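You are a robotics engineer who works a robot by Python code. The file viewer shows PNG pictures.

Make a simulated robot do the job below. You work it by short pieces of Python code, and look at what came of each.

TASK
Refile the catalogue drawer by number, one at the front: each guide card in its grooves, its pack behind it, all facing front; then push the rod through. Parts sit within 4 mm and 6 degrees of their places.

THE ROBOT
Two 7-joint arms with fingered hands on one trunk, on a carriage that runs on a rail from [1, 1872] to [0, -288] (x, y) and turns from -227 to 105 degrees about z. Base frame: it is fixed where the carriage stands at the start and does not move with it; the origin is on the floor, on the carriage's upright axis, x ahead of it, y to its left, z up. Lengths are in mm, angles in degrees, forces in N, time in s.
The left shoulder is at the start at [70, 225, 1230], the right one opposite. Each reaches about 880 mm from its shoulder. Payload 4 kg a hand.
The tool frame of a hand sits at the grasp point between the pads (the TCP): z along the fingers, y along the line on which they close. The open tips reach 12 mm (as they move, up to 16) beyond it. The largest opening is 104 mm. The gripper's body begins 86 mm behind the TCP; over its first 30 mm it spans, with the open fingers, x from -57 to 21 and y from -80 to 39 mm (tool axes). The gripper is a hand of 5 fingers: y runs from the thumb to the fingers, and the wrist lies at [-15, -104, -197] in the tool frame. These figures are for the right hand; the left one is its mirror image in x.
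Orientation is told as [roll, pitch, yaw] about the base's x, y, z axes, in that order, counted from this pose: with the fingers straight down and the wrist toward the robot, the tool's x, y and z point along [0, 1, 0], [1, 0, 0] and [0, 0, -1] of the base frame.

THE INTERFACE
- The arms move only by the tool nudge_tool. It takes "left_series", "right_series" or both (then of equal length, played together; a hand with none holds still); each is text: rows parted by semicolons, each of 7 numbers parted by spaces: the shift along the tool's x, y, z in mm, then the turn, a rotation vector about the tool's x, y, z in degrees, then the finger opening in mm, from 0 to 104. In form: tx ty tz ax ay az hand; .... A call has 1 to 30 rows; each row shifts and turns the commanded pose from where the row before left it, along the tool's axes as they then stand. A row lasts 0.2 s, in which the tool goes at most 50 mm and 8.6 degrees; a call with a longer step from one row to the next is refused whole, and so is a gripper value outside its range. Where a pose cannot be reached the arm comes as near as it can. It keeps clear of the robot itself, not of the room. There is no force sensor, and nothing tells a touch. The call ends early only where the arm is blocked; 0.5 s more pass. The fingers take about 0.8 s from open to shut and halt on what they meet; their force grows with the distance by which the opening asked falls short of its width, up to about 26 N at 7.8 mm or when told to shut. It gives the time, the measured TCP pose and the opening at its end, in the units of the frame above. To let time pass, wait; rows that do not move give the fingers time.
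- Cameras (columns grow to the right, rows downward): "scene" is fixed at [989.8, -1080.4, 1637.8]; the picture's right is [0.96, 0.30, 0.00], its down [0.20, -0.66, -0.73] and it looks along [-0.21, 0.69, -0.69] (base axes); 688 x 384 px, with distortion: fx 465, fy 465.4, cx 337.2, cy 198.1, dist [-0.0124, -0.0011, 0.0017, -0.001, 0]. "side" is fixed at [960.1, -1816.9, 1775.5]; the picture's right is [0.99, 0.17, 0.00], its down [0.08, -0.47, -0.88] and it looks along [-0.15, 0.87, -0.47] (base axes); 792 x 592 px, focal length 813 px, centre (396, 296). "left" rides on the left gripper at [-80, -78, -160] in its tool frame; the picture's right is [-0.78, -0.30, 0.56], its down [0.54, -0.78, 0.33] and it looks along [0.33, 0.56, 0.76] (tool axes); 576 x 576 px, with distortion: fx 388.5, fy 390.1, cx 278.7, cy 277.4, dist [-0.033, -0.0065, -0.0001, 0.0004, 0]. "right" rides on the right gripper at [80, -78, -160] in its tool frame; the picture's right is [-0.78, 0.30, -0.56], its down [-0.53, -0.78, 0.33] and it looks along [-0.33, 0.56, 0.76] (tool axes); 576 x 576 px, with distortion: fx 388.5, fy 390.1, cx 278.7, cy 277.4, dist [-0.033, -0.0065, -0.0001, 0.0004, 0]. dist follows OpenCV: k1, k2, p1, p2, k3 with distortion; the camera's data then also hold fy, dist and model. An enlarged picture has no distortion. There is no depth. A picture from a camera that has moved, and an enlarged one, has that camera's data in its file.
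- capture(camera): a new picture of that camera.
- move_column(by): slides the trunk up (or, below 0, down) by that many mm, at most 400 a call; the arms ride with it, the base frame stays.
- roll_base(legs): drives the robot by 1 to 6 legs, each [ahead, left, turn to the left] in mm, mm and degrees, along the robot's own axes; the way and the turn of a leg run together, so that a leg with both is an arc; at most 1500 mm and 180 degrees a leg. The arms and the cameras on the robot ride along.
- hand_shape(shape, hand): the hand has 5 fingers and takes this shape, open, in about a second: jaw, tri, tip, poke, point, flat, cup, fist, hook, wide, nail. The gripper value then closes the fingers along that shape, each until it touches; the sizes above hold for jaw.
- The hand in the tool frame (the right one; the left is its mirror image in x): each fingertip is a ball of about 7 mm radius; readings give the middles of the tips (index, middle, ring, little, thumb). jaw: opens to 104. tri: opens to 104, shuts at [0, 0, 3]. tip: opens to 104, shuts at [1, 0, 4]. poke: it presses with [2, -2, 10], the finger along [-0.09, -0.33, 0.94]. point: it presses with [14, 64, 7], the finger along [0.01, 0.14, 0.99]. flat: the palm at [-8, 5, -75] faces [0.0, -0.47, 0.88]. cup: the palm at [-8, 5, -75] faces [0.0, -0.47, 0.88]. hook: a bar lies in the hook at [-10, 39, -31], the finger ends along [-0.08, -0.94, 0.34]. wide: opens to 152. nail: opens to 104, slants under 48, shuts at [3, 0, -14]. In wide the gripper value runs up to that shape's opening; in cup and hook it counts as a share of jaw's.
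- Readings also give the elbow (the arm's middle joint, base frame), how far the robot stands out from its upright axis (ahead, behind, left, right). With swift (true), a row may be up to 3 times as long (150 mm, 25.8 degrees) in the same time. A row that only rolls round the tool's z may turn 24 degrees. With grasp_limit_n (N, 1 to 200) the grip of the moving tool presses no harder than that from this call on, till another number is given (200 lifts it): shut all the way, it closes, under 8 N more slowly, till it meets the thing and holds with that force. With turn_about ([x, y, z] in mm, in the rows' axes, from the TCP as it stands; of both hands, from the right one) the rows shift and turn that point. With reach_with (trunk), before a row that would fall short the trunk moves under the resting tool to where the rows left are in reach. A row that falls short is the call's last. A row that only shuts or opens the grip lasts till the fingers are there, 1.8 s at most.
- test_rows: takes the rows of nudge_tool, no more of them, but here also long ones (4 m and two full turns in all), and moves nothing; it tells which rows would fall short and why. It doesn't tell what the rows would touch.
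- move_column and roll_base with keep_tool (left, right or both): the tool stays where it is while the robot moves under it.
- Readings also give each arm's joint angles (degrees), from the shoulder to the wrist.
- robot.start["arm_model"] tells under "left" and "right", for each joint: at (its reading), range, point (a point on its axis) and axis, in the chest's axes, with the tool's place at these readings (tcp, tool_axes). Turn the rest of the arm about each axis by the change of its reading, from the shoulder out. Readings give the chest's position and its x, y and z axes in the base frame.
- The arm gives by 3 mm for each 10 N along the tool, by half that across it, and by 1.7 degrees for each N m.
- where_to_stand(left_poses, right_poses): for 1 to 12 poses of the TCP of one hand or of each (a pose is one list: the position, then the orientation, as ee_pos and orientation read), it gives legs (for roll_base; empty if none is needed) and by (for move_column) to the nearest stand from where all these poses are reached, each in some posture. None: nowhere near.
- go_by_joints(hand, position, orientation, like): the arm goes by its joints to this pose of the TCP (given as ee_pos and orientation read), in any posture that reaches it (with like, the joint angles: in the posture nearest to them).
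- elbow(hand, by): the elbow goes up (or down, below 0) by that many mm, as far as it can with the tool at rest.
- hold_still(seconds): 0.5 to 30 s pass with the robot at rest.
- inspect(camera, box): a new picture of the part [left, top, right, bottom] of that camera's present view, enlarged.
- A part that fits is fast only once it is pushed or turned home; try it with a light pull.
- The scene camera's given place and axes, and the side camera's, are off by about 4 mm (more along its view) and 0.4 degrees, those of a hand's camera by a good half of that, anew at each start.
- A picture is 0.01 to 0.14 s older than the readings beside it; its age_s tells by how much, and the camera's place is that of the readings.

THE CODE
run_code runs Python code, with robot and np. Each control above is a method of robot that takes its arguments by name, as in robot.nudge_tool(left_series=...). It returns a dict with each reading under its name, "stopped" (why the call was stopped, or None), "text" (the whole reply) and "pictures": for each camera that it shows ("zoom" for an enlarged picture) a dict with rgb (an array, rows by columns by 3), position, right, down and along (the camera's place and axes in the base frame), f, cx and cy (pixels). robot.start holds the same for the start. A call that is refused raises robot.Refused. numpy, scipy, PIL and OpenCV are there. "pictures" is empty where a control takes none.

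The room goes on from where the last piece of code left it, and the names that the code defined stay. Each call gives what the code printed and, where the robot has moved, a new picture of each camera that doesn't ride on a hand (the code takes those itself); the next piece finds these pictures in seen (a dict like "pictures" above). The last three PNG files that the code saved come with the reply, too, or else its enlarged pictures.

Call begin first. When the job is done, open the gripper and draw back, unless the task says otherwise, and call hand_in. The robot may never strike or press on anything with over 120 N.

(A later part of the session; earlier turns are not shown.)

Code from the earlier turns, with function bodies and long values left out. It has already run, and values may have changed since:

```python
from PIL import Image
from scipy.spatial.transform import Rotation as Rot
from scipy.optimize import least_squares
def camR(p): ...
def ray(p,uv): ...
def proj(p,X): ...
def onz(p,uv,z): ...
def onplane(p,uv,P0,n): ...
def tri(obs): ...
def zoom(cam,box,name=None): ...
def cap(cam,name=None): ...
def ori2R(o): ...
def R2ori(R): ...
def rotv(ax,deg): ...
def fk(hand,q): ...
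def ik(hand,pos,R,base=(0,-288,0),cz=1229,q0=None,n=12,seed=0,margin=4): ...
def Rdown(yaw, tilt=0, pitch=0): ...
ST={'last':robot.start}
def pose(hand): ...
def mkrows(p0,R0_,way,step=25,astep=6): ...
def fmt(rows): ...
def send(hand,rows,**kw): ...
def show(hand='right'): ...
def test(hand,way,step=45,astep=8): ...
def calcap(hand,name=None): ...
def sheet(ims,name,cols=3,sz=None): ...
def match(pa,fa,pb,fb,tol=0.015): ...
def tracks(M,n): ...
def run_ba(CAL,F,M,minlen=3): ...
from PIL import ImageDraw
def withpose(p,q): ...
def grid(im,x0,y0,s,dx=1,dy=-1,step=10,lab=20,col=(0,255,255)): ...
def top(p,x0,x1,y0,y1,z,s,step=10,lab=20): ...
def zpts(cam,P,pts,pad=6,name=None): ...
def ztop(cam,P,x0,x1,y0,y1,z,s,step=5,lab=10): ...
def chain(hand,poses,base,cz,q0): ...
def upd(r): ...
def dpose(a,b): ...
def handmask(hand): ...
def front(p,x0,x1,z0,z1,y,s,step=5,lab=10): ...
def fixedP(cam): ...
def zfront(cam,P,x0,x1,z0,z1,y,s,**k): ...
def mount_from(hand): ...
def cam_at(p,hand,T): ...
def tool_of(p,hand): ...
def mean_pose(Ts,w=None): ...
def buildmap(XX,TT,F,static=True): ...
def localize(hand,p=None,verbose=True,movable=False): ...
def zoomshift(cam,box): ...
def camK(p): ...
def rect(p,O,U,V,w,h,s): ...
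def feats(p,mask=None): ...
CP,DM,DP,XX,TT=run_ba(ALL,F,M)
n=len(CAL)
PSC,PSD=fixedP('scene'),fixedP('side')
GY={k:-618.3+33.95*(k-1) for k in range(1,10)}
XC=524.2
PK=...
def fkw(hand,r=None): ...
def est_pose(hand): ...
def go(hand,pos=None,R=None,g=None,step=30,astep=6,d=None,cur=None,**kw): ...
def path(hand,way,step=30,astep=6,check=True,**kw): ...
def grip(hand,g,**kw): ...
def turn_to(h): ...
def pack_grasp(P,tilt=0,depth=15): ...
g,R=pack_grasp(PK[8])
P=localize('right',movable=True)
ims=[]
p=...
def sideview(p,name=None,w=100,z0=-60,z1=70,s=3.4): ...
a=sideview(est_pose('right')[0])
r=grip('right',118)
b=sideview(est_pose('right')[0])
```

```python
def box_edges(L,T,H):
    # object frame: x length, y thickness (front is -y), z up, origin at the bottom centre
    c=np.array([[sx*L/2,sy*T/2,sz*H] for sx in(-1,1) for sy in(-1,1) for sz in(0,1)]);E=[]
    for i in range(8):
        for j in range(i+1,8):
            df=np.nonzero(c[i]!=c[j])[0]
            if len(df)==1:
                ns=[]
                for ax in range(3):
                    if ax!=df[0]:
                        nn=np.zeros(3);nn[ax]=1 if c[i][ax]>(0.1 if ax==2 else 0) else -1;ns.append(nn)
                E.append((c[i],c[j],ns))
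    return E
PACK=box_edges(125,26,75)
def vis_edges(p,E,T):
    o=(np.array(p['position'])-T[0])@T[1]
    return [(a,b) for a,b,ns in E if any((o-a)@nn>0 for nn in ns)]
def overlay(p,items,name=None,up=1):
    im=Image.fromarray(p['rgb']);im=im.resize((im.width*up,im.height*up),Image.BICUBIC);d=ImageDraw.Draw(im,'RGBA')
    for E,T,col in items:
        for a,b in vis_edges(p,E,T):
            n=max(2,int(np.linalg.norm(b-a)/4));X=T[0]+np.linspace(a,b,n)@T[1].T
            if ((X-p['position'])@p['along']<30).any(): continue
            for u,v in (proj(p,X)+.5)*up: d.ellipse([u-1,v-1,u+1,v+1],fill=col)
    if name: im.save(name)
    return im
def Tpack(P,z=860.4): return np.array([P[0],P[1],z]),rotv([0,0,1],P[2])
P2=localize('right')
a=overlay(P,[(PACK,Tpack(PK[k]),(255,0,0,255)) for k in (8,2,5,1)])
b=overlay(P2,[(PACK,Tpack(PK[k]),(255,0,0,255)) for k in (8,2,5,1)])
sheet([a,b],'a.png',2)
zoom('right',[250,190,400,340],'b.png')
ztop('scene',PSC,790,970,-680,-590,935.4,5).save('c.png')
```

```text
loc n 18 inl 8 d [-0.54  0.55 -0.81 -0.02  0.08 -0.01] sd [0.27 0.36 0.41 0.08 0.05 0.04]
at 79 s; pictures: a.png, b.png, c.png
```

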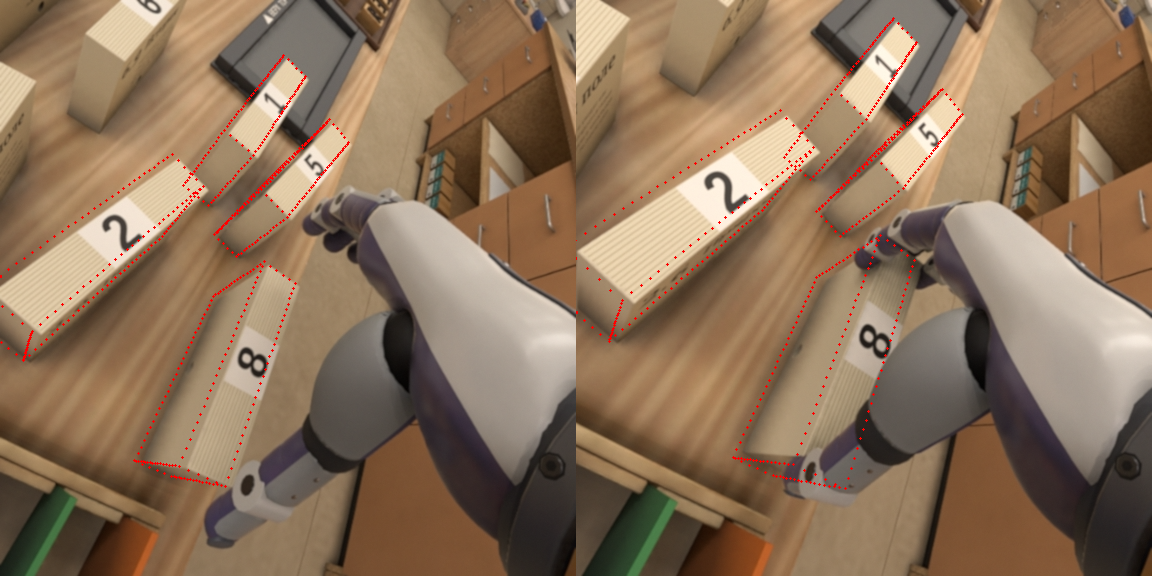

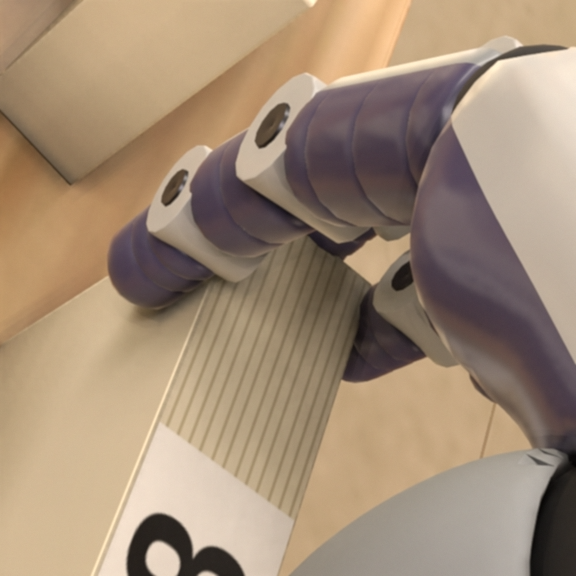

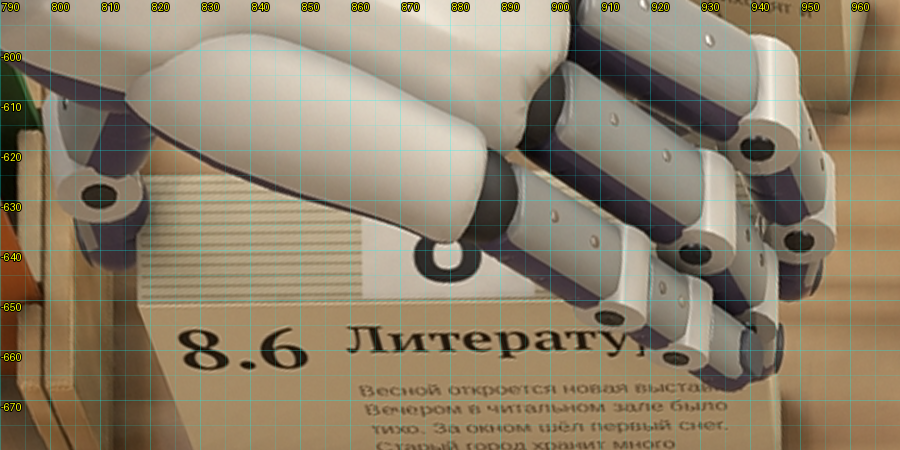

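```python
from scipy.ndimage import map_coordinates, gaussian_filter
def prep(p,sig=0.8):
    if p.get('_g') is None or p.get('_gid')!=id(p['rgb']):
        p['_g']=gaussian_filter(np.log(p['rgb'].astype(np.float32)+20),(sig,sig,0)); p['_gid']=id(p['rgb'])
    return p['_g']
def edge_search(p,uv,nrm,w,prefer=True):
    g=prep(p);ts=np.arange(-w,w+.01,0.25);pts=uv[:,None,:]+ts[None,:,None]*nrm[:,None,:]
    tn=np.c_[-nrm[:,1],nrm[:,0]]; prof=0
    for k in (-2,-1,0,1,2):
        q=pts+k*tn[:,None,:]
        prof=prof+np.stack([map_coordinates(g[...,c],[q[...,1],q[...,0]],order=1,mode='nearest') for c in range(3)],-1)/5
    gr=np.linalg.norm(np.gradient(prof,0.25,axis=1),axis=2)
    sc=gr*np.exp(-0.5*(ts/w)**2) if prefer else gr
    i=np.argmax(sc,1);st=gr[np.arange(len(uv)),i];H,W=g.shape[:2]
    ok=(i>0)&(i<len(ts)-1)&(uv[:,0]>3)&(uv[:,0]<W-4)&(uv[:,1]>3)&(uv[:,1]<H-4)
    return ts[i],st,ok
def fit(model,x0,views,ws=(2.5,1.5,1.0,0.6),prior=None,minst=0.012,sp=3,masks=None,verbose=True):
    # model(x,view)-> (edges, T, cam); ws: search half-widths in mm
    x=np.array(x0,float)
    for wmm in ws:
        obs=[]
        for vi,p in enumerate(views):
            E,T,pc=model(x,p);o=(np.array(pc['position'])-T[0])@T[1];idx=[];tt=[]
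            for k,(a,b,ns) in enumerate(E):
                if ns is None or any((o-a)@nn>0.03*np.linalg.norm(o-a) for nn in ns):
                    L=np.linalg.norm(b-a);m=max(1,int(L/sp));t=(np.arange(m)+.5)/m;t=t[(t*L>0.8)&((1-t)*L>0.8)];idx+=[k]*len(t);tt+=list(t)
            if not idx: continue
            idx=np.array(idx);tt=np.array(tt)[:,None];A=np.array([e[0] for e in E])[idx];B=np.array([e[1] for e in E])[idx]
            X=T[0]+(A+(B-A)*tt)@T[1].T;dv=(B-A)@T[1].T;dv/=np.linalg.norm(dv,axis=1,keepdims=True)
            dep=(X-pc['position'])@camR(pc)[2]
            uv=proj(pc,X);d=proj(pc,X+dv*.5)-uv;dl=np.linalg.norm(d,axis=1);nr=np.c_[-d[:,1],d[:,0]]/dl[:,None]
            sc=pc['f']/np.median(dep);off,st,ok=edge_search(p,uv,nr,max(1.5,wmm*sc))
            ok&=(st>minst)&(dep>30)&(dl>0.1*sc)
            if p.get('occl') is not None: ok&=~p['occl'](X,uv)
            if ok.sum(): obs.append((p,idx[ok],tt[ok],uv[ok]+off[ok,None]*nr[ok],nr[ok],sc))
        def res(x):
            out=[]
            for p,idx,tt,q,nr,sc in obs:
                E,T,pc=model(x,p);A=np.array([e[0] for e in E])[idx];B=np.array([e[1] for e in E])[idx]
                out.append(((proj(pc,T[0]+(A+(B-A)*tt)@T[1].T)-q)*nr).sum(1)/sc)
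            return np.concatenate(out)
        w=np.ones(len(res(x)))
        for it in range(4):
            s=least_squares(lambda x:np.r_[res(x)*w/0.25,[] if prior is None else (x-x0)/prior],x,method='lm',diff_step=None,x_scale=1.0);x=s.x
            e=res(x);w=1/np.sqrt(1+(e/(wmm/5))**2)
    cov=np.linalg.pinv(s.jac.T@s.jac)
    if verbose: print('fit n',len(e),'inl',(np.abs(e)<0.25).sum(),'med',np.median(np.abs(e)).round(3),'x',x,'sd',np.sqrt(np.diag(cov)))
    return x
for k in (2,4,6):
    def model(x,p): return box_edges(x[4],x[5],x[6]),(np.array([x[0],x[1],x[3]-x[6]]),rotv([0,0,1],x[2])),p
    fit(model,list(PK[k])+[935.4,125,26,75],[CP[13],CP[14],CP[15],CP[16],CP[n],CP[n+2]],prior=np.array([3,3,2,2,2,2,3.]))
k=2;fit(model,list(PK[k])+[935.4,125,26,75],[P],prior=np.array([3,3,2,.1,.1,2,.1]))
print(P['position'],P['f'],P['cx'],P.get('dist'))
```

```text
fit n 1186 inl 753 med 0.174 x [ 897.93 -538.3   -10.8   934.82  124.71   26.51   71.4 ] sd [0.02 0.02 0.02 0.04 0.04 0.03 0.1 ]
fit n 1020 inl 688 med 0.153 x [ 878.67 -460.38   13.93  934.97  124.87   26.37   72.3 ] sd [0.02 0.02 0.02 0.03 0.04 0.03 0.14]
fit n 1170 inl 753 med 0.183 x [1057.78 -455.98    7.11  934.7   124.73   26.33   73.48] sd [0.03 0.02 0.02 0.03 0.05 0.03 0.12]
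fit n 158 inl 83 med 0.216 x [ 899.14 -534.68  -10.8   935.39  124.98   26.81   75.01] sd [0.07 0.05 0.05 0.09 0.09 0.09 0.1 ]
[ 792.92 -552.24 1125.23] 388.5 278.7 [-0.03 -0.01 -0.    0.    0.  ]
at 79 s; pictures: none, as the robot has not moved
```

```python
grip('right',137);go('right',d=(0,0,70),step=12);show()
PACK=box_edges(125,26,75)
def fit_pack(P0,views,z=860.0,ws=(4,2.5,1.5,1.0,0.6),verbose=True):
    def model(x,p): return PACK,(np.array([x[0],x[1],z]),rotv([0,0,1],x[2])),p
    return fit(model,list(P0),views,ws=ws,verbose=verbose)
PK0=dict(PK)
for k in PK:
    print(k,end=' ');x=list(PK0[k]);x[1]-=3.2
    PK[k]=tuple(fit_pack(x,[CP[12],CP[13],CP[14],CP[15],CP[16],CP[n],CP[n+2]],ws=(2.5,1.5,1,.6)))
P=localize('right',movable=True)
def packviews(P0,cams=('right','scene','side'),P=None,z=860):
    T=Tpack(P0,z);pts=[T[0]+T[1]@[sx*68,sy*18,sz] for sx in(-1,1) for sy in(-1,1) for sz in(0,78)]
    return [zpts(c,{'right':P,'scene':PSC,'side':PSD}[c],pts,pad=3) for c in cams]
V=packviews((880,-639,-1),P=P)
x=fit_pack((880,-639,-1),V)
sheet([overlay(v,[(PACK,Tpack(x,860),(255,0,0,255))]) for v in V],'a.png',3,(576,450))
```

```text
right t 81.8 pos [876.6, -628.7, 996.2] ori [-0.3, 0.2, 3.0] open 139.5 q [60.0, 61.4, -31.9, 39.4, 59.8, -61.1, -5.2] elb [456.0, -624.3, 1161.5] chest [-0.6, -287.4, 1233.3] base [-2.3, -288.6, 30.0]
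3 fit n 939 inl 507 med 0.226 x [ 904.87 -337.17   12.45] sd [0.03 0.02 0.02]
7 fit n 1370 inl 789 med 0.22 x [ 893.53 -393.91   -2.14] sd [0.02 0.01 0.02]
4 fit n 1249 inl 842 med 0.208 x [ 878.77 -460.61   13.94] sd [0.02 0.01 0.02]
2 fit n 1420 inl 784 med 0.236 x [ 897.92 -538.9   -10.88] sd [0.02 0.01 0.02]
8 fit n 1263 inl 591 med 0.261 x [ 877.23 -636.56    2.85] sd [0.02 0.02 0.02]
9 fit n 1338 inl 717 med 0.243 x [1051.5  -371.16    8.61] sd [0.02 0.01 0.02]
6 fit n 1401 inl 628 med 0.269 x [1057.82 -456.19    7.18] sd [0.02 0.01 0.02]
1 fit n 1354 inl 415 med 0.301 x [1071.66 -565.97   -0.2 ] sd [0.03 0.01 0.02]
5 fit n 1259 inl 478 med 0.28 x [1046.61 -619.77  -10.44] sd [0.02 0.02 0.02]
loc n 83 inl 59 d [-0.44  0.29 -0.46  0.03 -0.01 -0.03] sd [0.14 0.23 0.34 0.05 0.03 0.02]
fit n 618 inl 391 med 0.177 x [ 882.37 -637.98    1.8 ] sd [0.03 0.02 0.03]
at 82 s; pictures: scene, side, a.png
```

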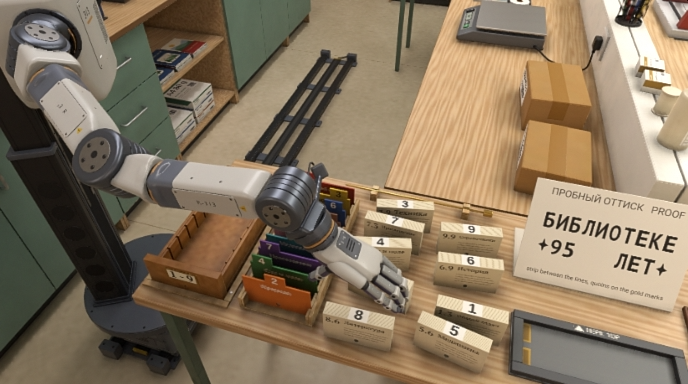

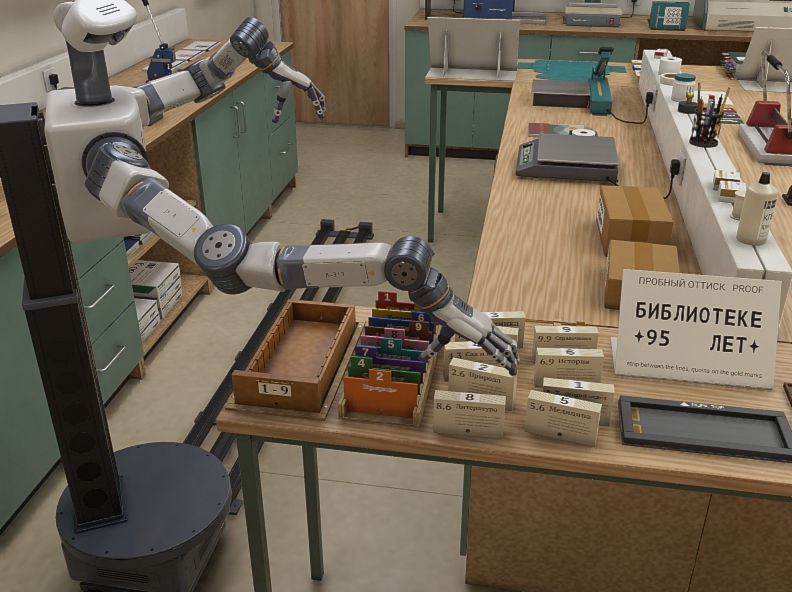

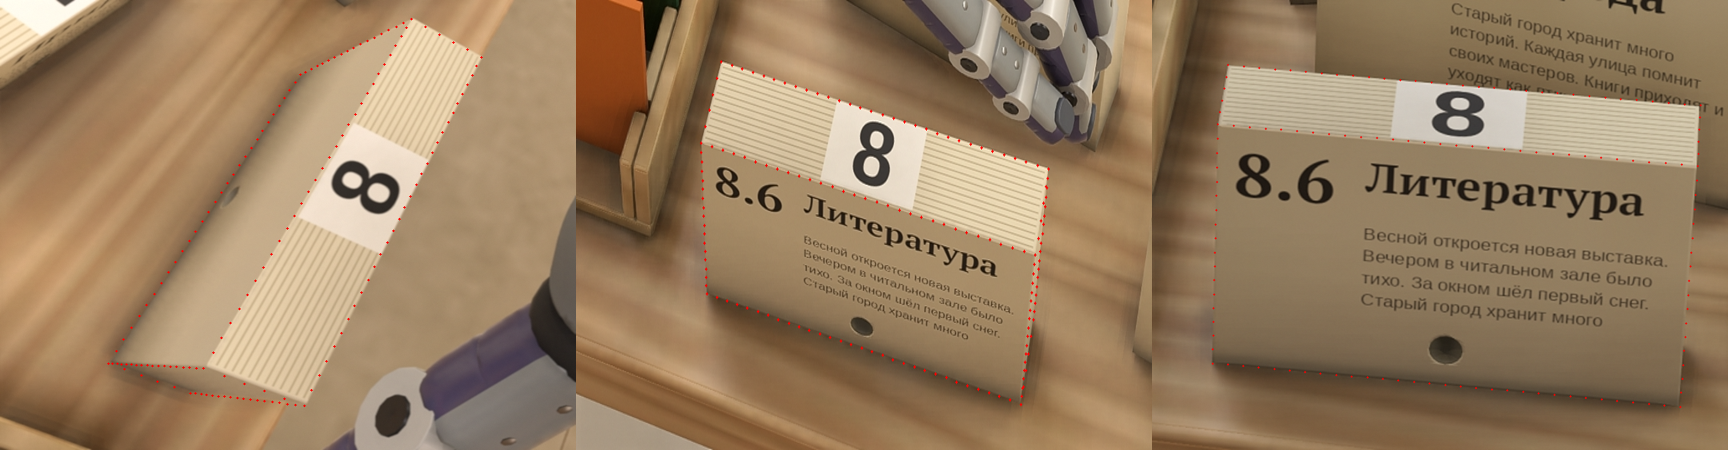

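```python
PK[8]=tuple(x)
def pack_grasp(P,tilt=0,ztcp=926):
    x,y,a=P; R=Rdown(a,tilt); ny=rotv([0,0,1],a)@[0,1,0]
    idx,mid=R@[5.8,0,-3.3],R@[-11.2,0,-2.7]
    off=((idx+mid)/2)@ny
    return np.array([x,y,ztcp])-off*ny,R
def settle(hand,pos,R,tol=0.35,n=3,g=None):
    for i in range(n):
        p,Rc=est_pose(hand); e=dpose((np.array(pos,float),R),(p,Rc))
        if np.abs(e[:2]).max()<tol and abs(e[2])<0.9 and np.abs(e[3:]).max()<0.2: break
        go(hand,pos,R,g=g)
    return e
g,R=pack_grasp(PK[8]);print(g)
path('right',[((g[0],g[1],955),R,136,15)]);print(settle('right',(g[0],g[1],955),R))
path('right',[(g,R,136,6)]);print(est_pose('right')[0])
r=grip('right',117,grasp_limit_n=14);print(r['right_opening'],r['right_fingertips'],est_pose('right')[0])
b=sideview(est_pose('right')[0],'a.png');cap('right','b.png');zoom('right',[250,190,400,340],'c.png');
```

```text
[ 882.29 -635.28  926.  ]
[ 0.72 -0.91  0.69 -0.03 -0.41 -0.  ]
[ 882.48 -635.09  925.36]
121.0 [[6.2, 67.8, -3.2], [-10.5, 67.9, -0.5], [-26.2, 61.2, -0.4], [-42.0, 59.1, -19.3], [0.4, -67.6, -3.3]] [ 883.06 -635.09  926.64]
at 87 s; pictures: scene, side, a.png, b.png, c.png
```

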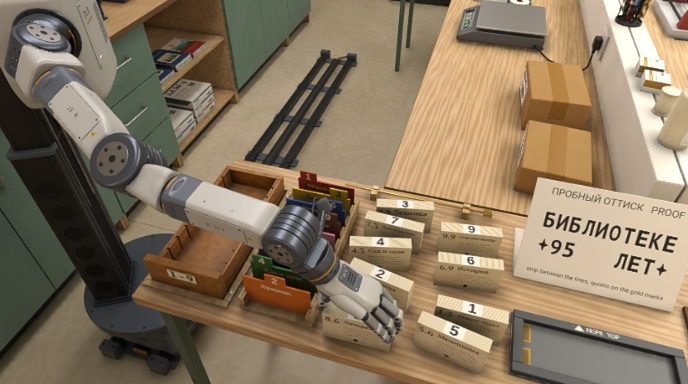

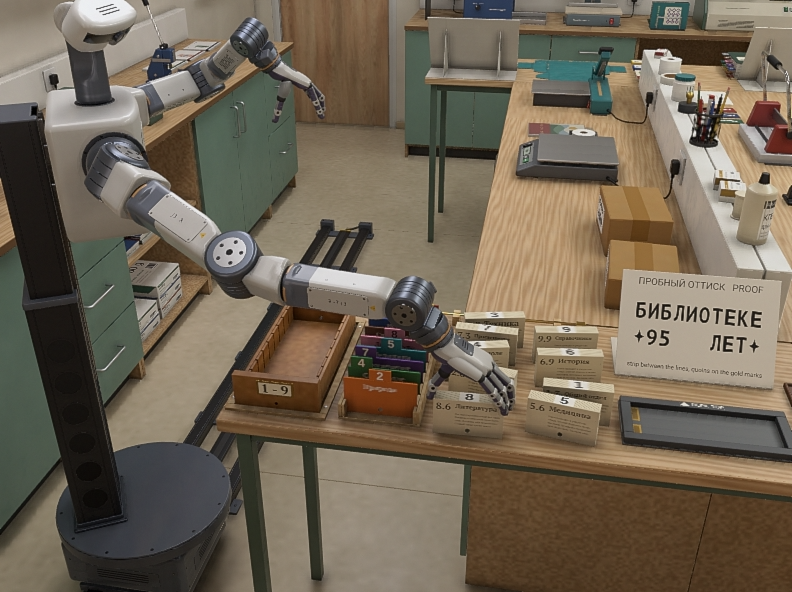

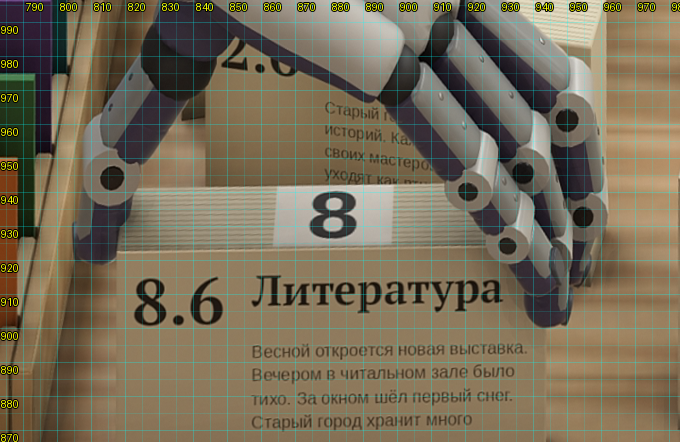

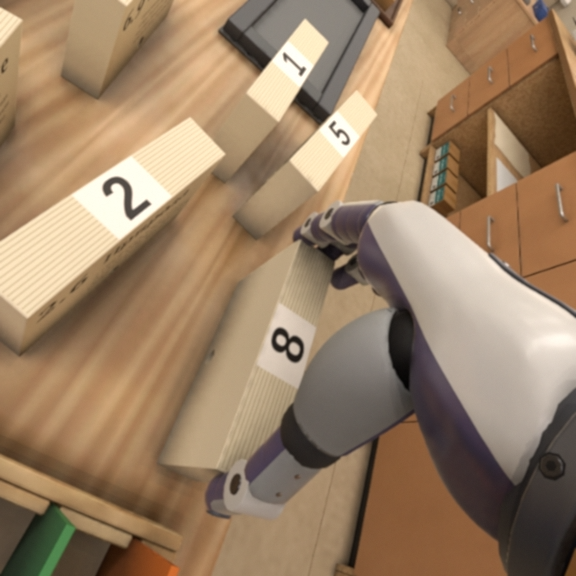

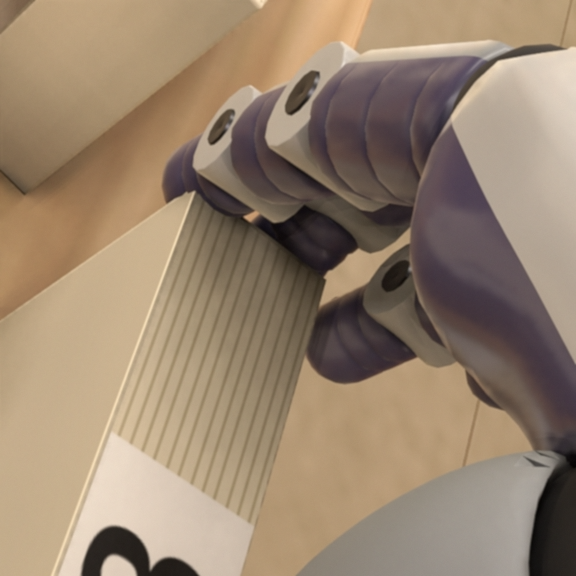

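```python
def Tmul(A,B): return A[0]+A[1]@B[0],A[1]@B[1]
def Tinv(A): return -A[1].T@A[0],A[1].T
def Tx(T,x): return T[0]+x[:3],Rot.from_rotvec(np.radians(x[3:6])).as_matrix()@T[1]
def fit_obj(E,T0,views,ws=(3,2,1.2,0.7),prior=(3,3,3,3,3,3),piv=(0,0,37),verbose=True,**k):
    c=T0[0]+T0[1]@np.array(piv,float)
    def TT_(x):
        dR=Rot.from_rotvec(np.radians(x[3:6])).as_matrix(); return c+x[:3]+dR@(T0[0]-c),dR@T0[1]
    x=fit(lambda x,p:(E,TT_(x),p),np.zeros(6),views,ws=ws,prior=np.array(prior,float),verbose=verbose,**k)
    return TT_(x)
def objviews(T,half,H,cams,P):
    pts=[T[0]+T[1]@[sx*half[0],sy*half[1],sz] for sx in(-1,1) for sy in(-1,1) for sz in(-4,H+4)]
    return [zpts(c,{'right':P,'left':P,'scene':PSC,'side':PSD}[c],pts,pad=3) for c in cams]
def Tshow(T): return np.r_[T[0],np.degrees(Rot.from_matrix(T[1]).as_rotvec())]
INH=Tmul(Tinv(est_pose('right')),Tpack(PK[8],860))
r=go('right',d=(0,0,20),step=5);print(r['right_opening'],r['right_fingertips'])
H=est_pose('right');P=cam_at(cap('right'),'right',H);T0=Tmul(H,INH)
V=objviews(T0,(68,18),75,('right','scene','side'),P)
for vv in ([V[0]],V[1:],V): T=fit_obj(PACK,T0,vv);print(Tshow(T))
print(Tshow(T0))
sheet([overlay(v,[(PACK,T,(255,0,0,255))]) for v in V],'a.png',3,(576,450))
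```

```text
119.6 [[6.4, 68.7, -2.7], [-11.5, 69.5, -1.1], [-26.2, 61.2, -0.4], [-43.2, 57.0, -19.3], [-0.5, -66.4, -2.7]]
fit n 198 inl 171 med 0.059 x [ 1.41  0.49 -0.21  0.31  0.72 -0.09] sd [0.04 0.06 0.15 0.05 0.06 0.04]
[ 882.35 -636.96  878.6     0.2     0.99    1.7 ]
fit n 353 inl 264 med 0.068 x [ 0.18  1.13 -1.28  0.34  0.69 -0.23] sd [0.04 0.07 0.07 0.05 0.06 0.07]
[ 881.14 -636.3   877.53    0.23    0.95    1.56]
fit n 545 inl 345 med 0.184 x [ 0.46  0.48 -0.5   0.51  0.52 -0.15] sd [0.03 0.03 0.03 0.04 0.04 0.04]
[ 881.53 -636.84  878.31    0.39    0.77    1.64]
[ 881.4  -637.65  878.8    -0.12    0.27    1.79]
at 89 s; pictures: scene, side, a.png
```

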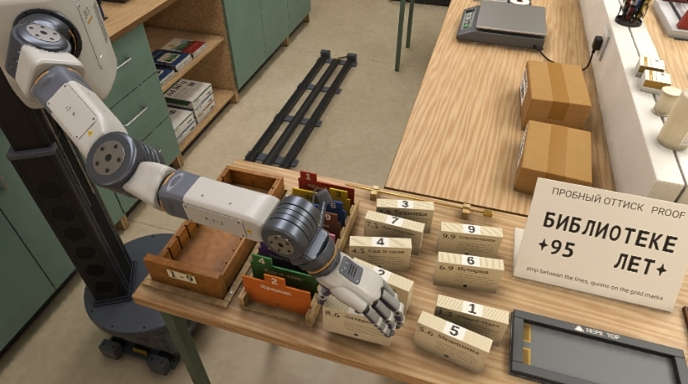

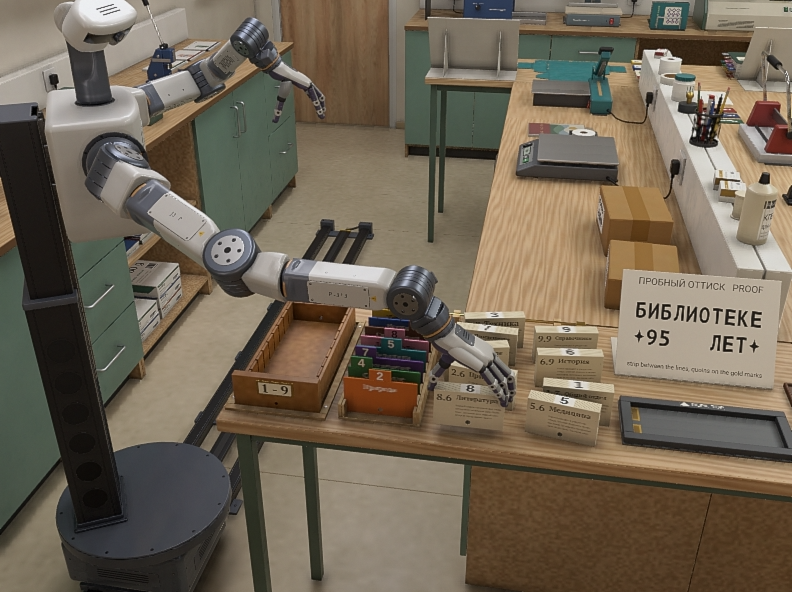

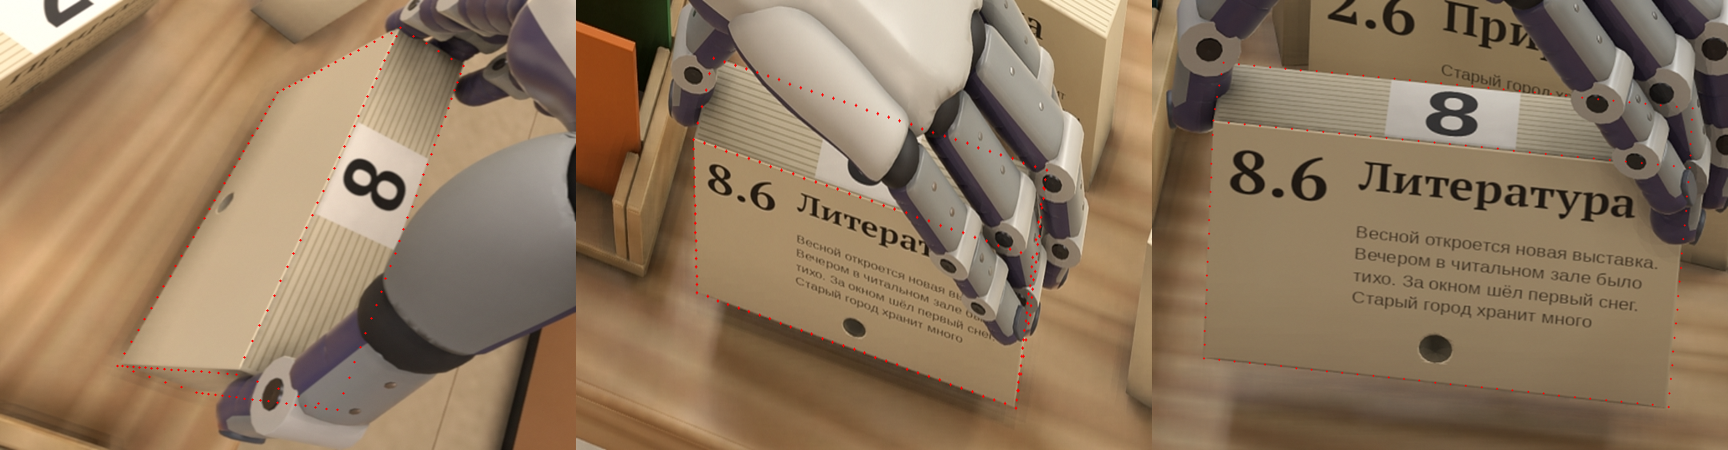

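```python
INH=Tmul(Tinv(H),fit_obj(PACK,T0,[V[0]]))
def slotT(k,z): return np.array([XC,GY[k]+17-(0.3 if k==9 else 0),z]),np.eye(3)
def hand_for(T,INH): return Tmul(T,Tinv(INH))
p,R=est_pose('right')
path('right',[((p[0],p[1],1060),R,117,15),((660,-420,1060),Rdown(20),117,25)]);show()
turn_to(10);show()
Hh=hand_for(slotT(8,985),INH);Hl=hand_for(slotT(8,925),INH)
print(test('right',[(Hh[0],Hh[1],117),(hand_for(slotT(8,866),INH)[0],Hh[1],117)]))
path('right',[(Hh[0],Hh[1],117,25),(Hl[0],Hl[1],117,12)]);show()
P=localize('right');Image.fromarray(P['rgb']).save('a.png')
```

```text
fit n 198 inl 171 med 0.059 x [ 1.41  0.49 -0.21  0.31  0.72 -0.09] sd [0.04 0.06 0.15 0.05 0.06 0.04]
right t 93.3 pos [659.4, -422.3, 1058.4] ori [-0.3, -0.1, 20.2] open 118.0 q [39.3, 86.1, -32.6, 113.9, 67.2, -67.6, 38.9] elb [373.0, -724.1, 1212.8] chest [0.7, -287.9, 1228.6] base [-2.3, -288.6, 30.0]
right t 95.5 pos [575.9, -638.9, 1058.5] ori [-0.2, -0.2, 0.4] open 120.3 q [39.4, 86.0, -32.6, 113.8, 67.3, -67.7, 38.8] elb [198.3, -826.8, 1211.9] chest [0.7, -287.7, 1228.6] base [1.6, -287.6, 10.0]
every row is in reach
right fingertips at the last pose, as now bent (base frame): [[590.0, -354.0, 936.0], [589.0, -371.0, 934.0], [583.0, -387.0, 934.0], [580.0, -403.0, 954.0], [453.0, -360.0, 935.0]]
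right t 100.2 pos [522.7, -361.6, 994.1] ori [0.0, -0.7, 0.1] open 119.7 q [57.1, 44.2, -60.7, 126.6, 35.7, -99.9, 74.4] elb [365.7, -681.8, 1097.6] chest [-0.7, -288.5, 1230.8] base [1.6, -287.6, 10.0]
loc n 88 inl 52 d [-0.38  0.03 -0.11 -0.05  0.02  0.03] sd [0.12 0.22 0.22 0.04 0.02 0.01]
at 100 s; pictures: scene, side, a.png
```

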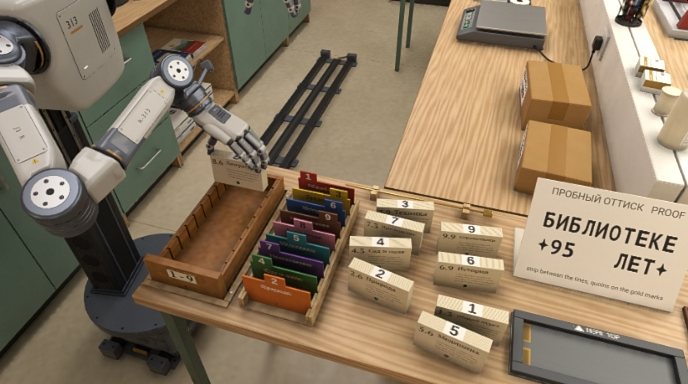

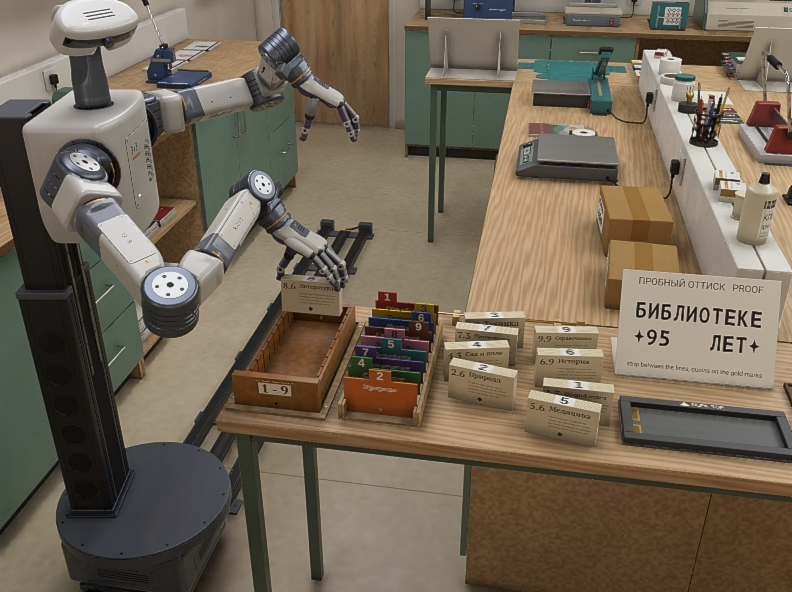

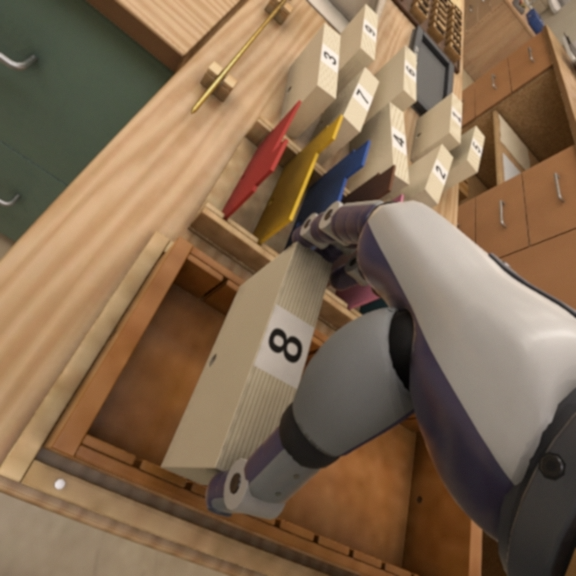

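```python
def seg(a,b): return (np.array(a,float),np.array(b,float),None)
DR=[seg((448.2,-301.6,910),(600.2,-301.6,910)),seg((461,-313.5,910),(587,-313.5,910)),seg((448.2,-313,910),(448.2,-302,910)),seg((600.2,-313,910),(600.2,-302,910))]
for k in range(1,10):
    for x0,x1 in((455.6,460.4),(588,592.8)):
        DR+=[seg((x0,GY[k]+s*2.1,910),(x1,GY[k]+s*2.1,910)) for s in(-1,1)]
    y0=GY[k]+2.1;y1=GY[k]+31.85
    DR+=[seg((x,y0,910),(x,y1,910)) for x in (460.7,587.7,455.2,593.2)]
def rimview(cam,P,x0,y0,w=30,h=70,s=9):
    zp=zpts(cam,P,[(x,y,910) for x in(x0,x0+w) for y in (y0,y0+h)],pad=2)
    im=Image.fromarray(rect(zp,(x0,y0+h,910),(1,0,0),(0,-1,0),w,h,s));d=ImageDraw.Draw(im,'RGBA')
    for a,b,_ in DR: d.line([((a[0]-x0)*s,(y0+h-a[1])*s),((b[0]-x0)*s,(y0+h-b[1])*s)],fill=(0,255,255,170))
    return im
sheet([rimview(c,Q,x0,-366) for c,Q in(('right',P),('scene',PSC),('side',PSD)) for x0 in(442,576)],'a.png',6)
H=tool_of(P,'right');T0=Tmul(H,INH)
V=objviews(T0,(68,18),75,('right','scene','side'),P)
for vv in ([V[0]],V[1:]): T=fit_obj(PACK,T0,vv);print(Tshow(T))
print(Tshow(T0))
```

```text
fit n 201 inl 165 med 0.064 x [-1.16 -2.14 -1.76 -2.97  0.56  0.01] sd [0.05 0.08 0.18 0.05 0.06 0.04]
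[ 521.73 -368.1   925.42   -2.95    0.62    0.23]
fit n 428 inl 327 med 0.069 x [-1.11 -2.07 -2.78 -3.3   0.24 -0.23] sd [0.05 0.1  0.08 0.06 0.04 0.05]
[ 521.98 -368.25  924.41   -3.28    0.31   -0.02]
[ 523.25 -364.05  927.12    0.02    0.06    0.22]
at 100 s; pictures: a.png
```

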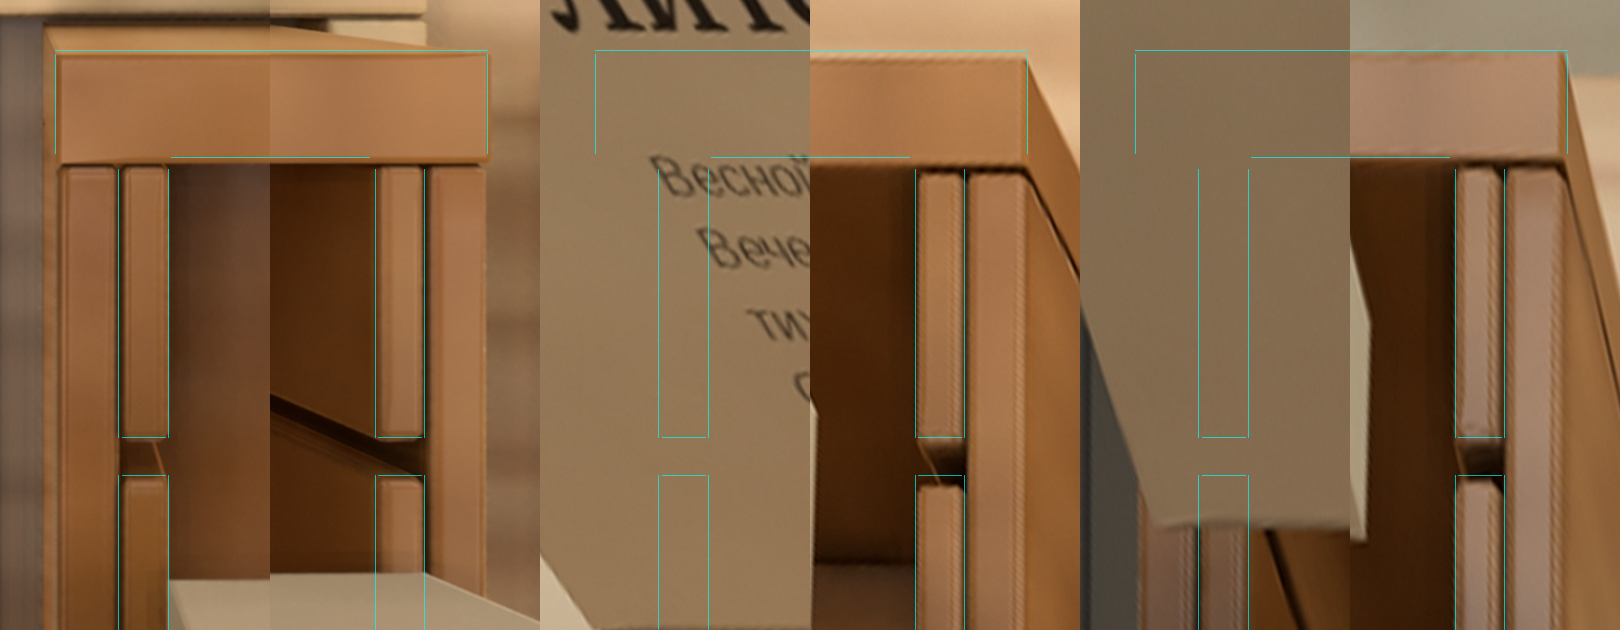

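```python
def measure(E,half,Hh,hand='right',cams=('right',),ws=(3,2,1.2,0.7),name=None,verbose=False,piv=(0,0,37)):
    global INH,LASTV
    P=localize(hand,verbose=verbose);H=tool_of(P,hand);T0=Tmul(H,INH)
    V=objviews(T0,half,Hh,cams,P);T=fit_obj(E,T0,V,ws=ws,verbose=True,piv=piv)
    INH=Tmul(Tinv(H),T);LASTV=V
    if name: sheet([overlay(v,[(E,T,(255,0,0,255))]) for v in V],name,len(V),(576,576))
    return H,T
def mpack(**k): return measure(PACK,(68,18),75,**k)
def bring(Tt,H,step=5,hand='right',g=None):
    Hn=hand_for(Tt,INH); return go(hand,Hn[0],Hn[1],cur=H,step=step,astep=2,g=g)
INH=Tmul(Tinv(H),fit_obj(PACK,T0,[V[0]]))
for i in range(2):
    bring(slotT(8,915),H);H,T=mpack(name='a.png',verbose=True);print(Tshow(T),slotT(8,915)[0],ST['last']['right_opening'])
print(Tshow(fit_obj(PACK,T,objviews(T,(68,18),75,('scene','side'),None))))
```

```text
fit n 201 inl 165 med 0.064 x [-1.16 -2.14 -1.76 -2.97  0.56  0.01] sd [0.05 0.08 0.18 0.05 0.06 0.04]
loc n 93 inl 55 d [ 0.09 -0.46  0.07  0.03 -0.06 -0.  ] sd [0.12 0.2  0.2  0.03 0.02 0.01]
fit n 200 inl 163 med 0.038 x [-1.36 -0.68  0.14 -1.16  0.44  0.12] sd [0.05 0.07 0.18 0.06 0.07 0.04]
[ 523.21 -365.01  915.29   -1.33    0.52    0.01] [ 524.2  -363.65  915.  ] 119.8
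loc n 106 inl 61 d [ 0.17 -0.59  0.08 -0.07 -0.02 -0.05] sd [0.11 0.2  0.19 0.03 0.02 0.01]
fit n 201 inl 171 med 0.055 x [ 1.53  0.99 -0.64  1.45 -0.81 -0.22] sd [0.05 0.06 0.17 0.05 0.06 0.04]
[ 526.46 -362.16  914.23    1.37   -0.93   -0.2 ] [ 524.2  -363.65  915.  ] 119.4
fit n 421 inl 335 med 0.081 x [ 0.04 -0.36 -0.25 -0.11 -0.24 -0.31] sd [0.05 0.1  0.08 0.06 0.04 0.05]
[ 526.66 -362.6   913.98    1.26   -1.18   -0.51]
at 102 s; pictures: scene, side, a.png
```

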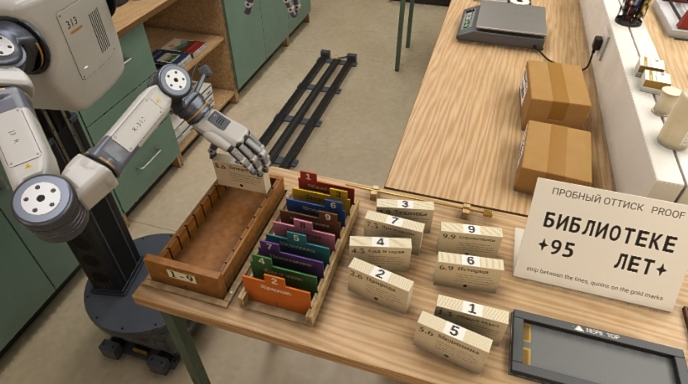

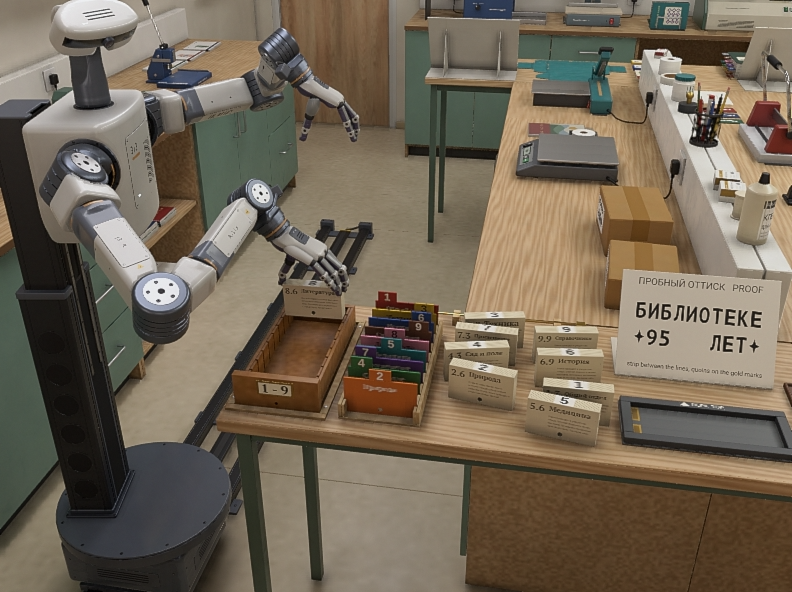

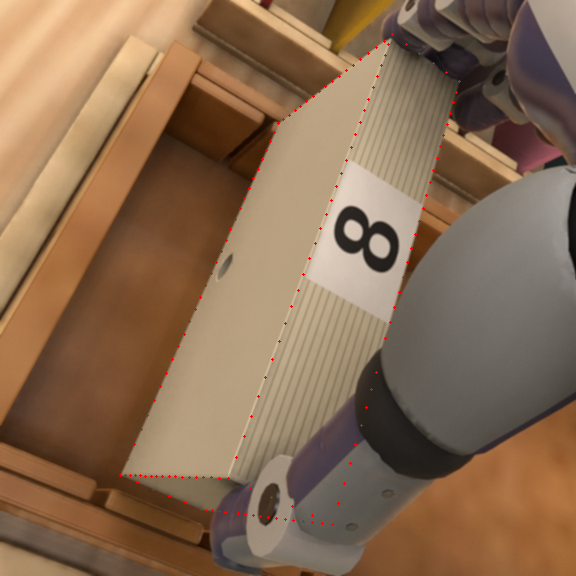

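```python
for i in range(5):
    r=upd(robot.hold_still(seconds=0.5)) if i<3 else grip('right',117)
    H,T=mpack();print(r['time_s'],Tshow(T),H[0],r['right_opening'],r['right_fingertips'])
```

```text
fit n 203 inl 176 med 0.044 x [-1.37 -0.17  0.04 -0.2   0.71  0.13] sd [0.05 0.06 0.16 0.05 0.06 0.04]
102.7 [ 524.63 -362.58  914.08    1.15   -0.21   -0.09] [ 525.21 -360.96  983.4 ] 119.2 [[5.7, 67.1, -1.2], [-10.5, 66.9, 0.4], [-26.2, 61.2, -0.4], [-43.2, 57.0, -19.3], [-0.2, -68.9, -3.5]]
fit n 200 inl 172 med 0.047 x [-0.38 -0.07 -0.06 -0.1   0.09  0.06] sd [0.04 0.06 0.16 0.05 0.06 0.04]
103.2 [ 524.2  -362.57  914.12    1.06   -0.12   -0.02] [ 525.23 -360.83  983.49] 118.9 [[5.7, 67.1, -1.2], [-10.5, 66.9, 0.4], [-26.2, 61.2, -0.4], [-43.2, 57.0, -19.3], [-0.2, -68.9, -3.5]]
fit n 205 inl 163 med 0.068 x [ 0.52 -0.65 -0.09 -0.72  0.09 -0.02] sd [0.05 0.07 0.18 0.06 0.06 0.04]
103.7 [ 524.6  -363.65  913.8     0.39   -0.05   -0.02] [ 525.14 -360.84  983.28] 119.1 [[5.7, 67.1, -1.2], [-10.5, 66.9, 0.4], [-26.2, 61.2, -0.4], [-43.2, 57.0, -19.3], [-0.6, -67.7, -3.9]]
fit n 197 inl 164 med 0.05 x [ 0.04 -0.54  0.37 -0.69 -0.1   0.04] sd [0.05 0.06 0.17 0.05 0.07 0.04]
104.4 [ 524.75 -364.67  914.19   -0.33   -0.15    0.01] [ 525.2  -360.84  983.29] 120.9 [[5.7, 67.1, -1.2], [-11.2, 67.9, -0.7], [-26.2, 61.2, -0.4], [-43.2, 57.0, -19.3], [-0.5, -68.4, -3.9]]
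fit n 203 inl 163 med 0.055 x [ 1.02  0.41 -1.34 -0.01 -0.32 -0.21] sd [0.05 0.06 0.18 0.05 0.07 0.04]
105.2 [ 526.   -364.26  912.84   -0.35   -0.46   -0.2 ] [ 525.23 -360.81  983.28] 115.7 [[5.0, 68.2, -1.4], [-11.4, 69.0, 0.9], [-26.7, 59.5, 1.5], [-43.4, 56.6, -18.7], [-0.2, -67.8, -3.7]]
at 105 s; pictures: scene, side, 244_zoom.png, 247_zoom.png, 250_zoom.png
```

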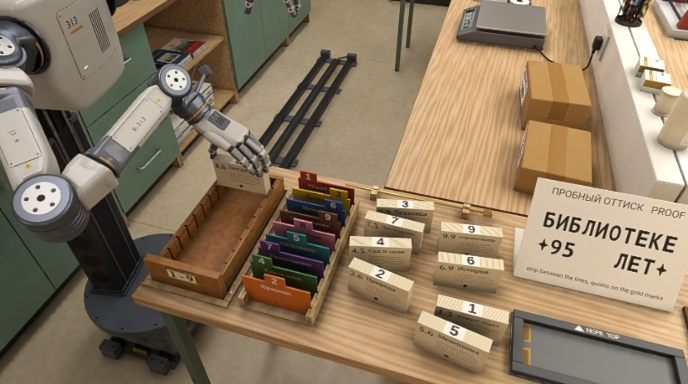

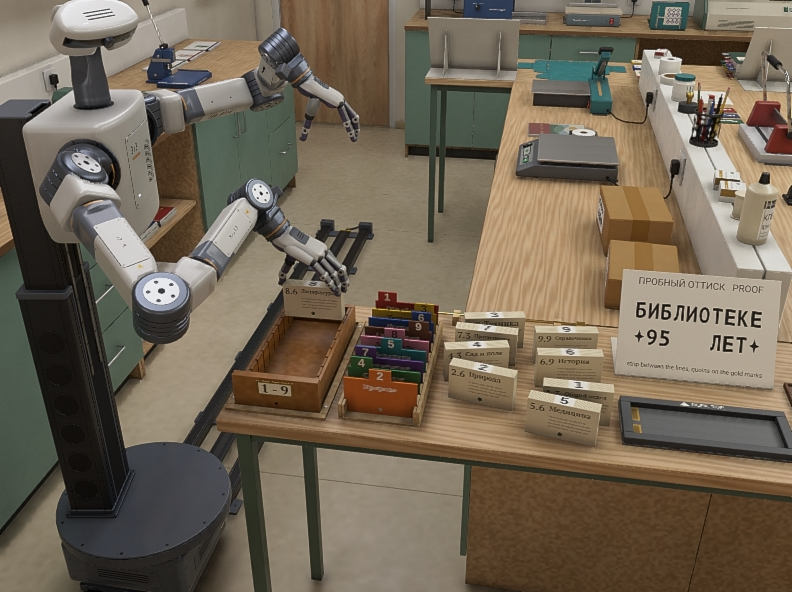

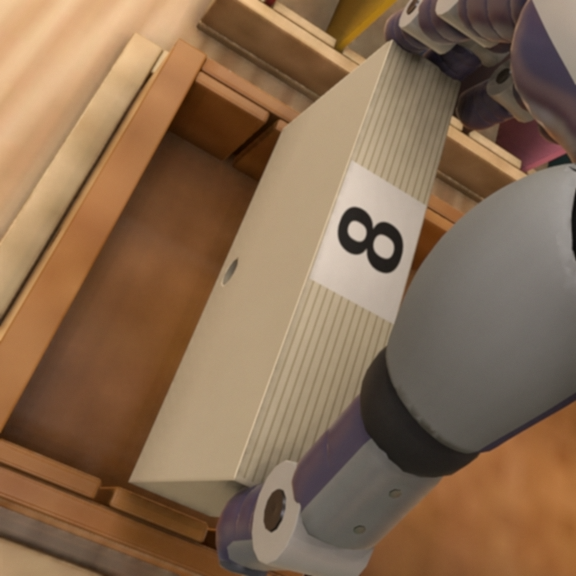

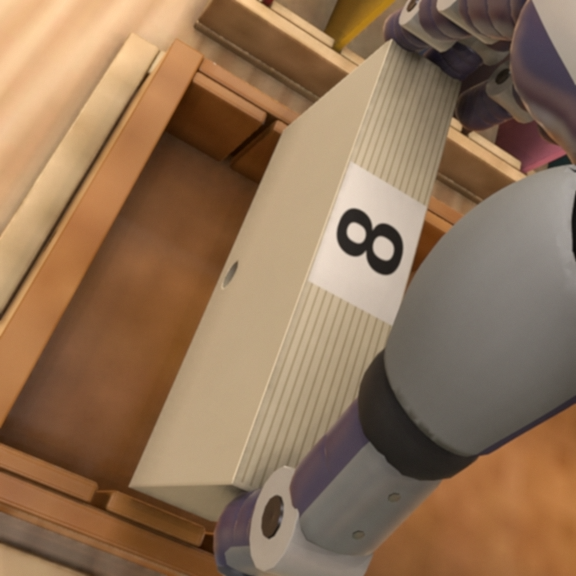

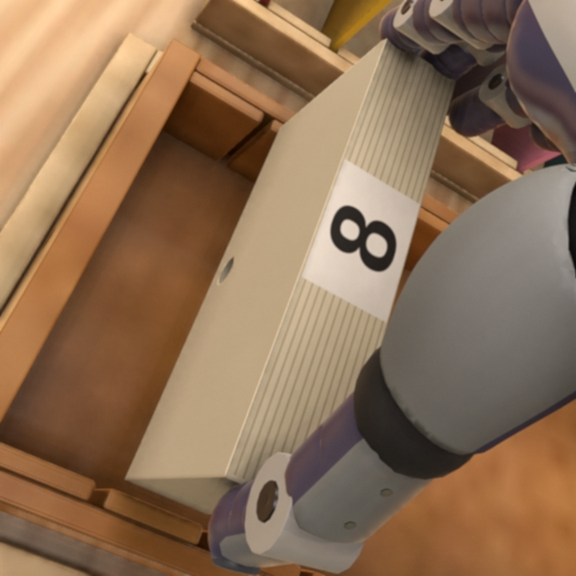

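```python
go('right',d=(-1.0,0.3,0));go('right',d=(0,0,-12),step=3)
H,T=mpack(name='a.png');print(Tshow(T),H[0],ST['last']['right_opening'])
if T[0][2]<905:
    go('right',d=(0,0,-(T[0][2]-869)),step=6)
    H,T=mpack(name='b.png');print(Tshow(T),H[0],ST['last']['right_opening'])
```

```text
fit n 192 inl 114 med 0.157 x [ 0.19 -0.6  -1.73  0.79 -2.01  1.5 ] sd [0.06 0.07 0.18 0.06 0.08 0.06]
[ 526.22 -364.35  898.97    0.43   -2.52    1.3 ] [ 523.9  -360.81  971.11] 118.4
fit n 199 inl 115 med 0.205 x [ 1.83 -2.21 -8.66 -0.21 -1.07  0.89] sd [0.06 0.09 0.22 0.08 0.09 0.07]
[ 528.74 -365.65  862.88    0.24   -3.84    2.18] [ 523.58 -359.83  943.63] 117.8
at 109 s; pictures: scene, side, a.png, b.png
```

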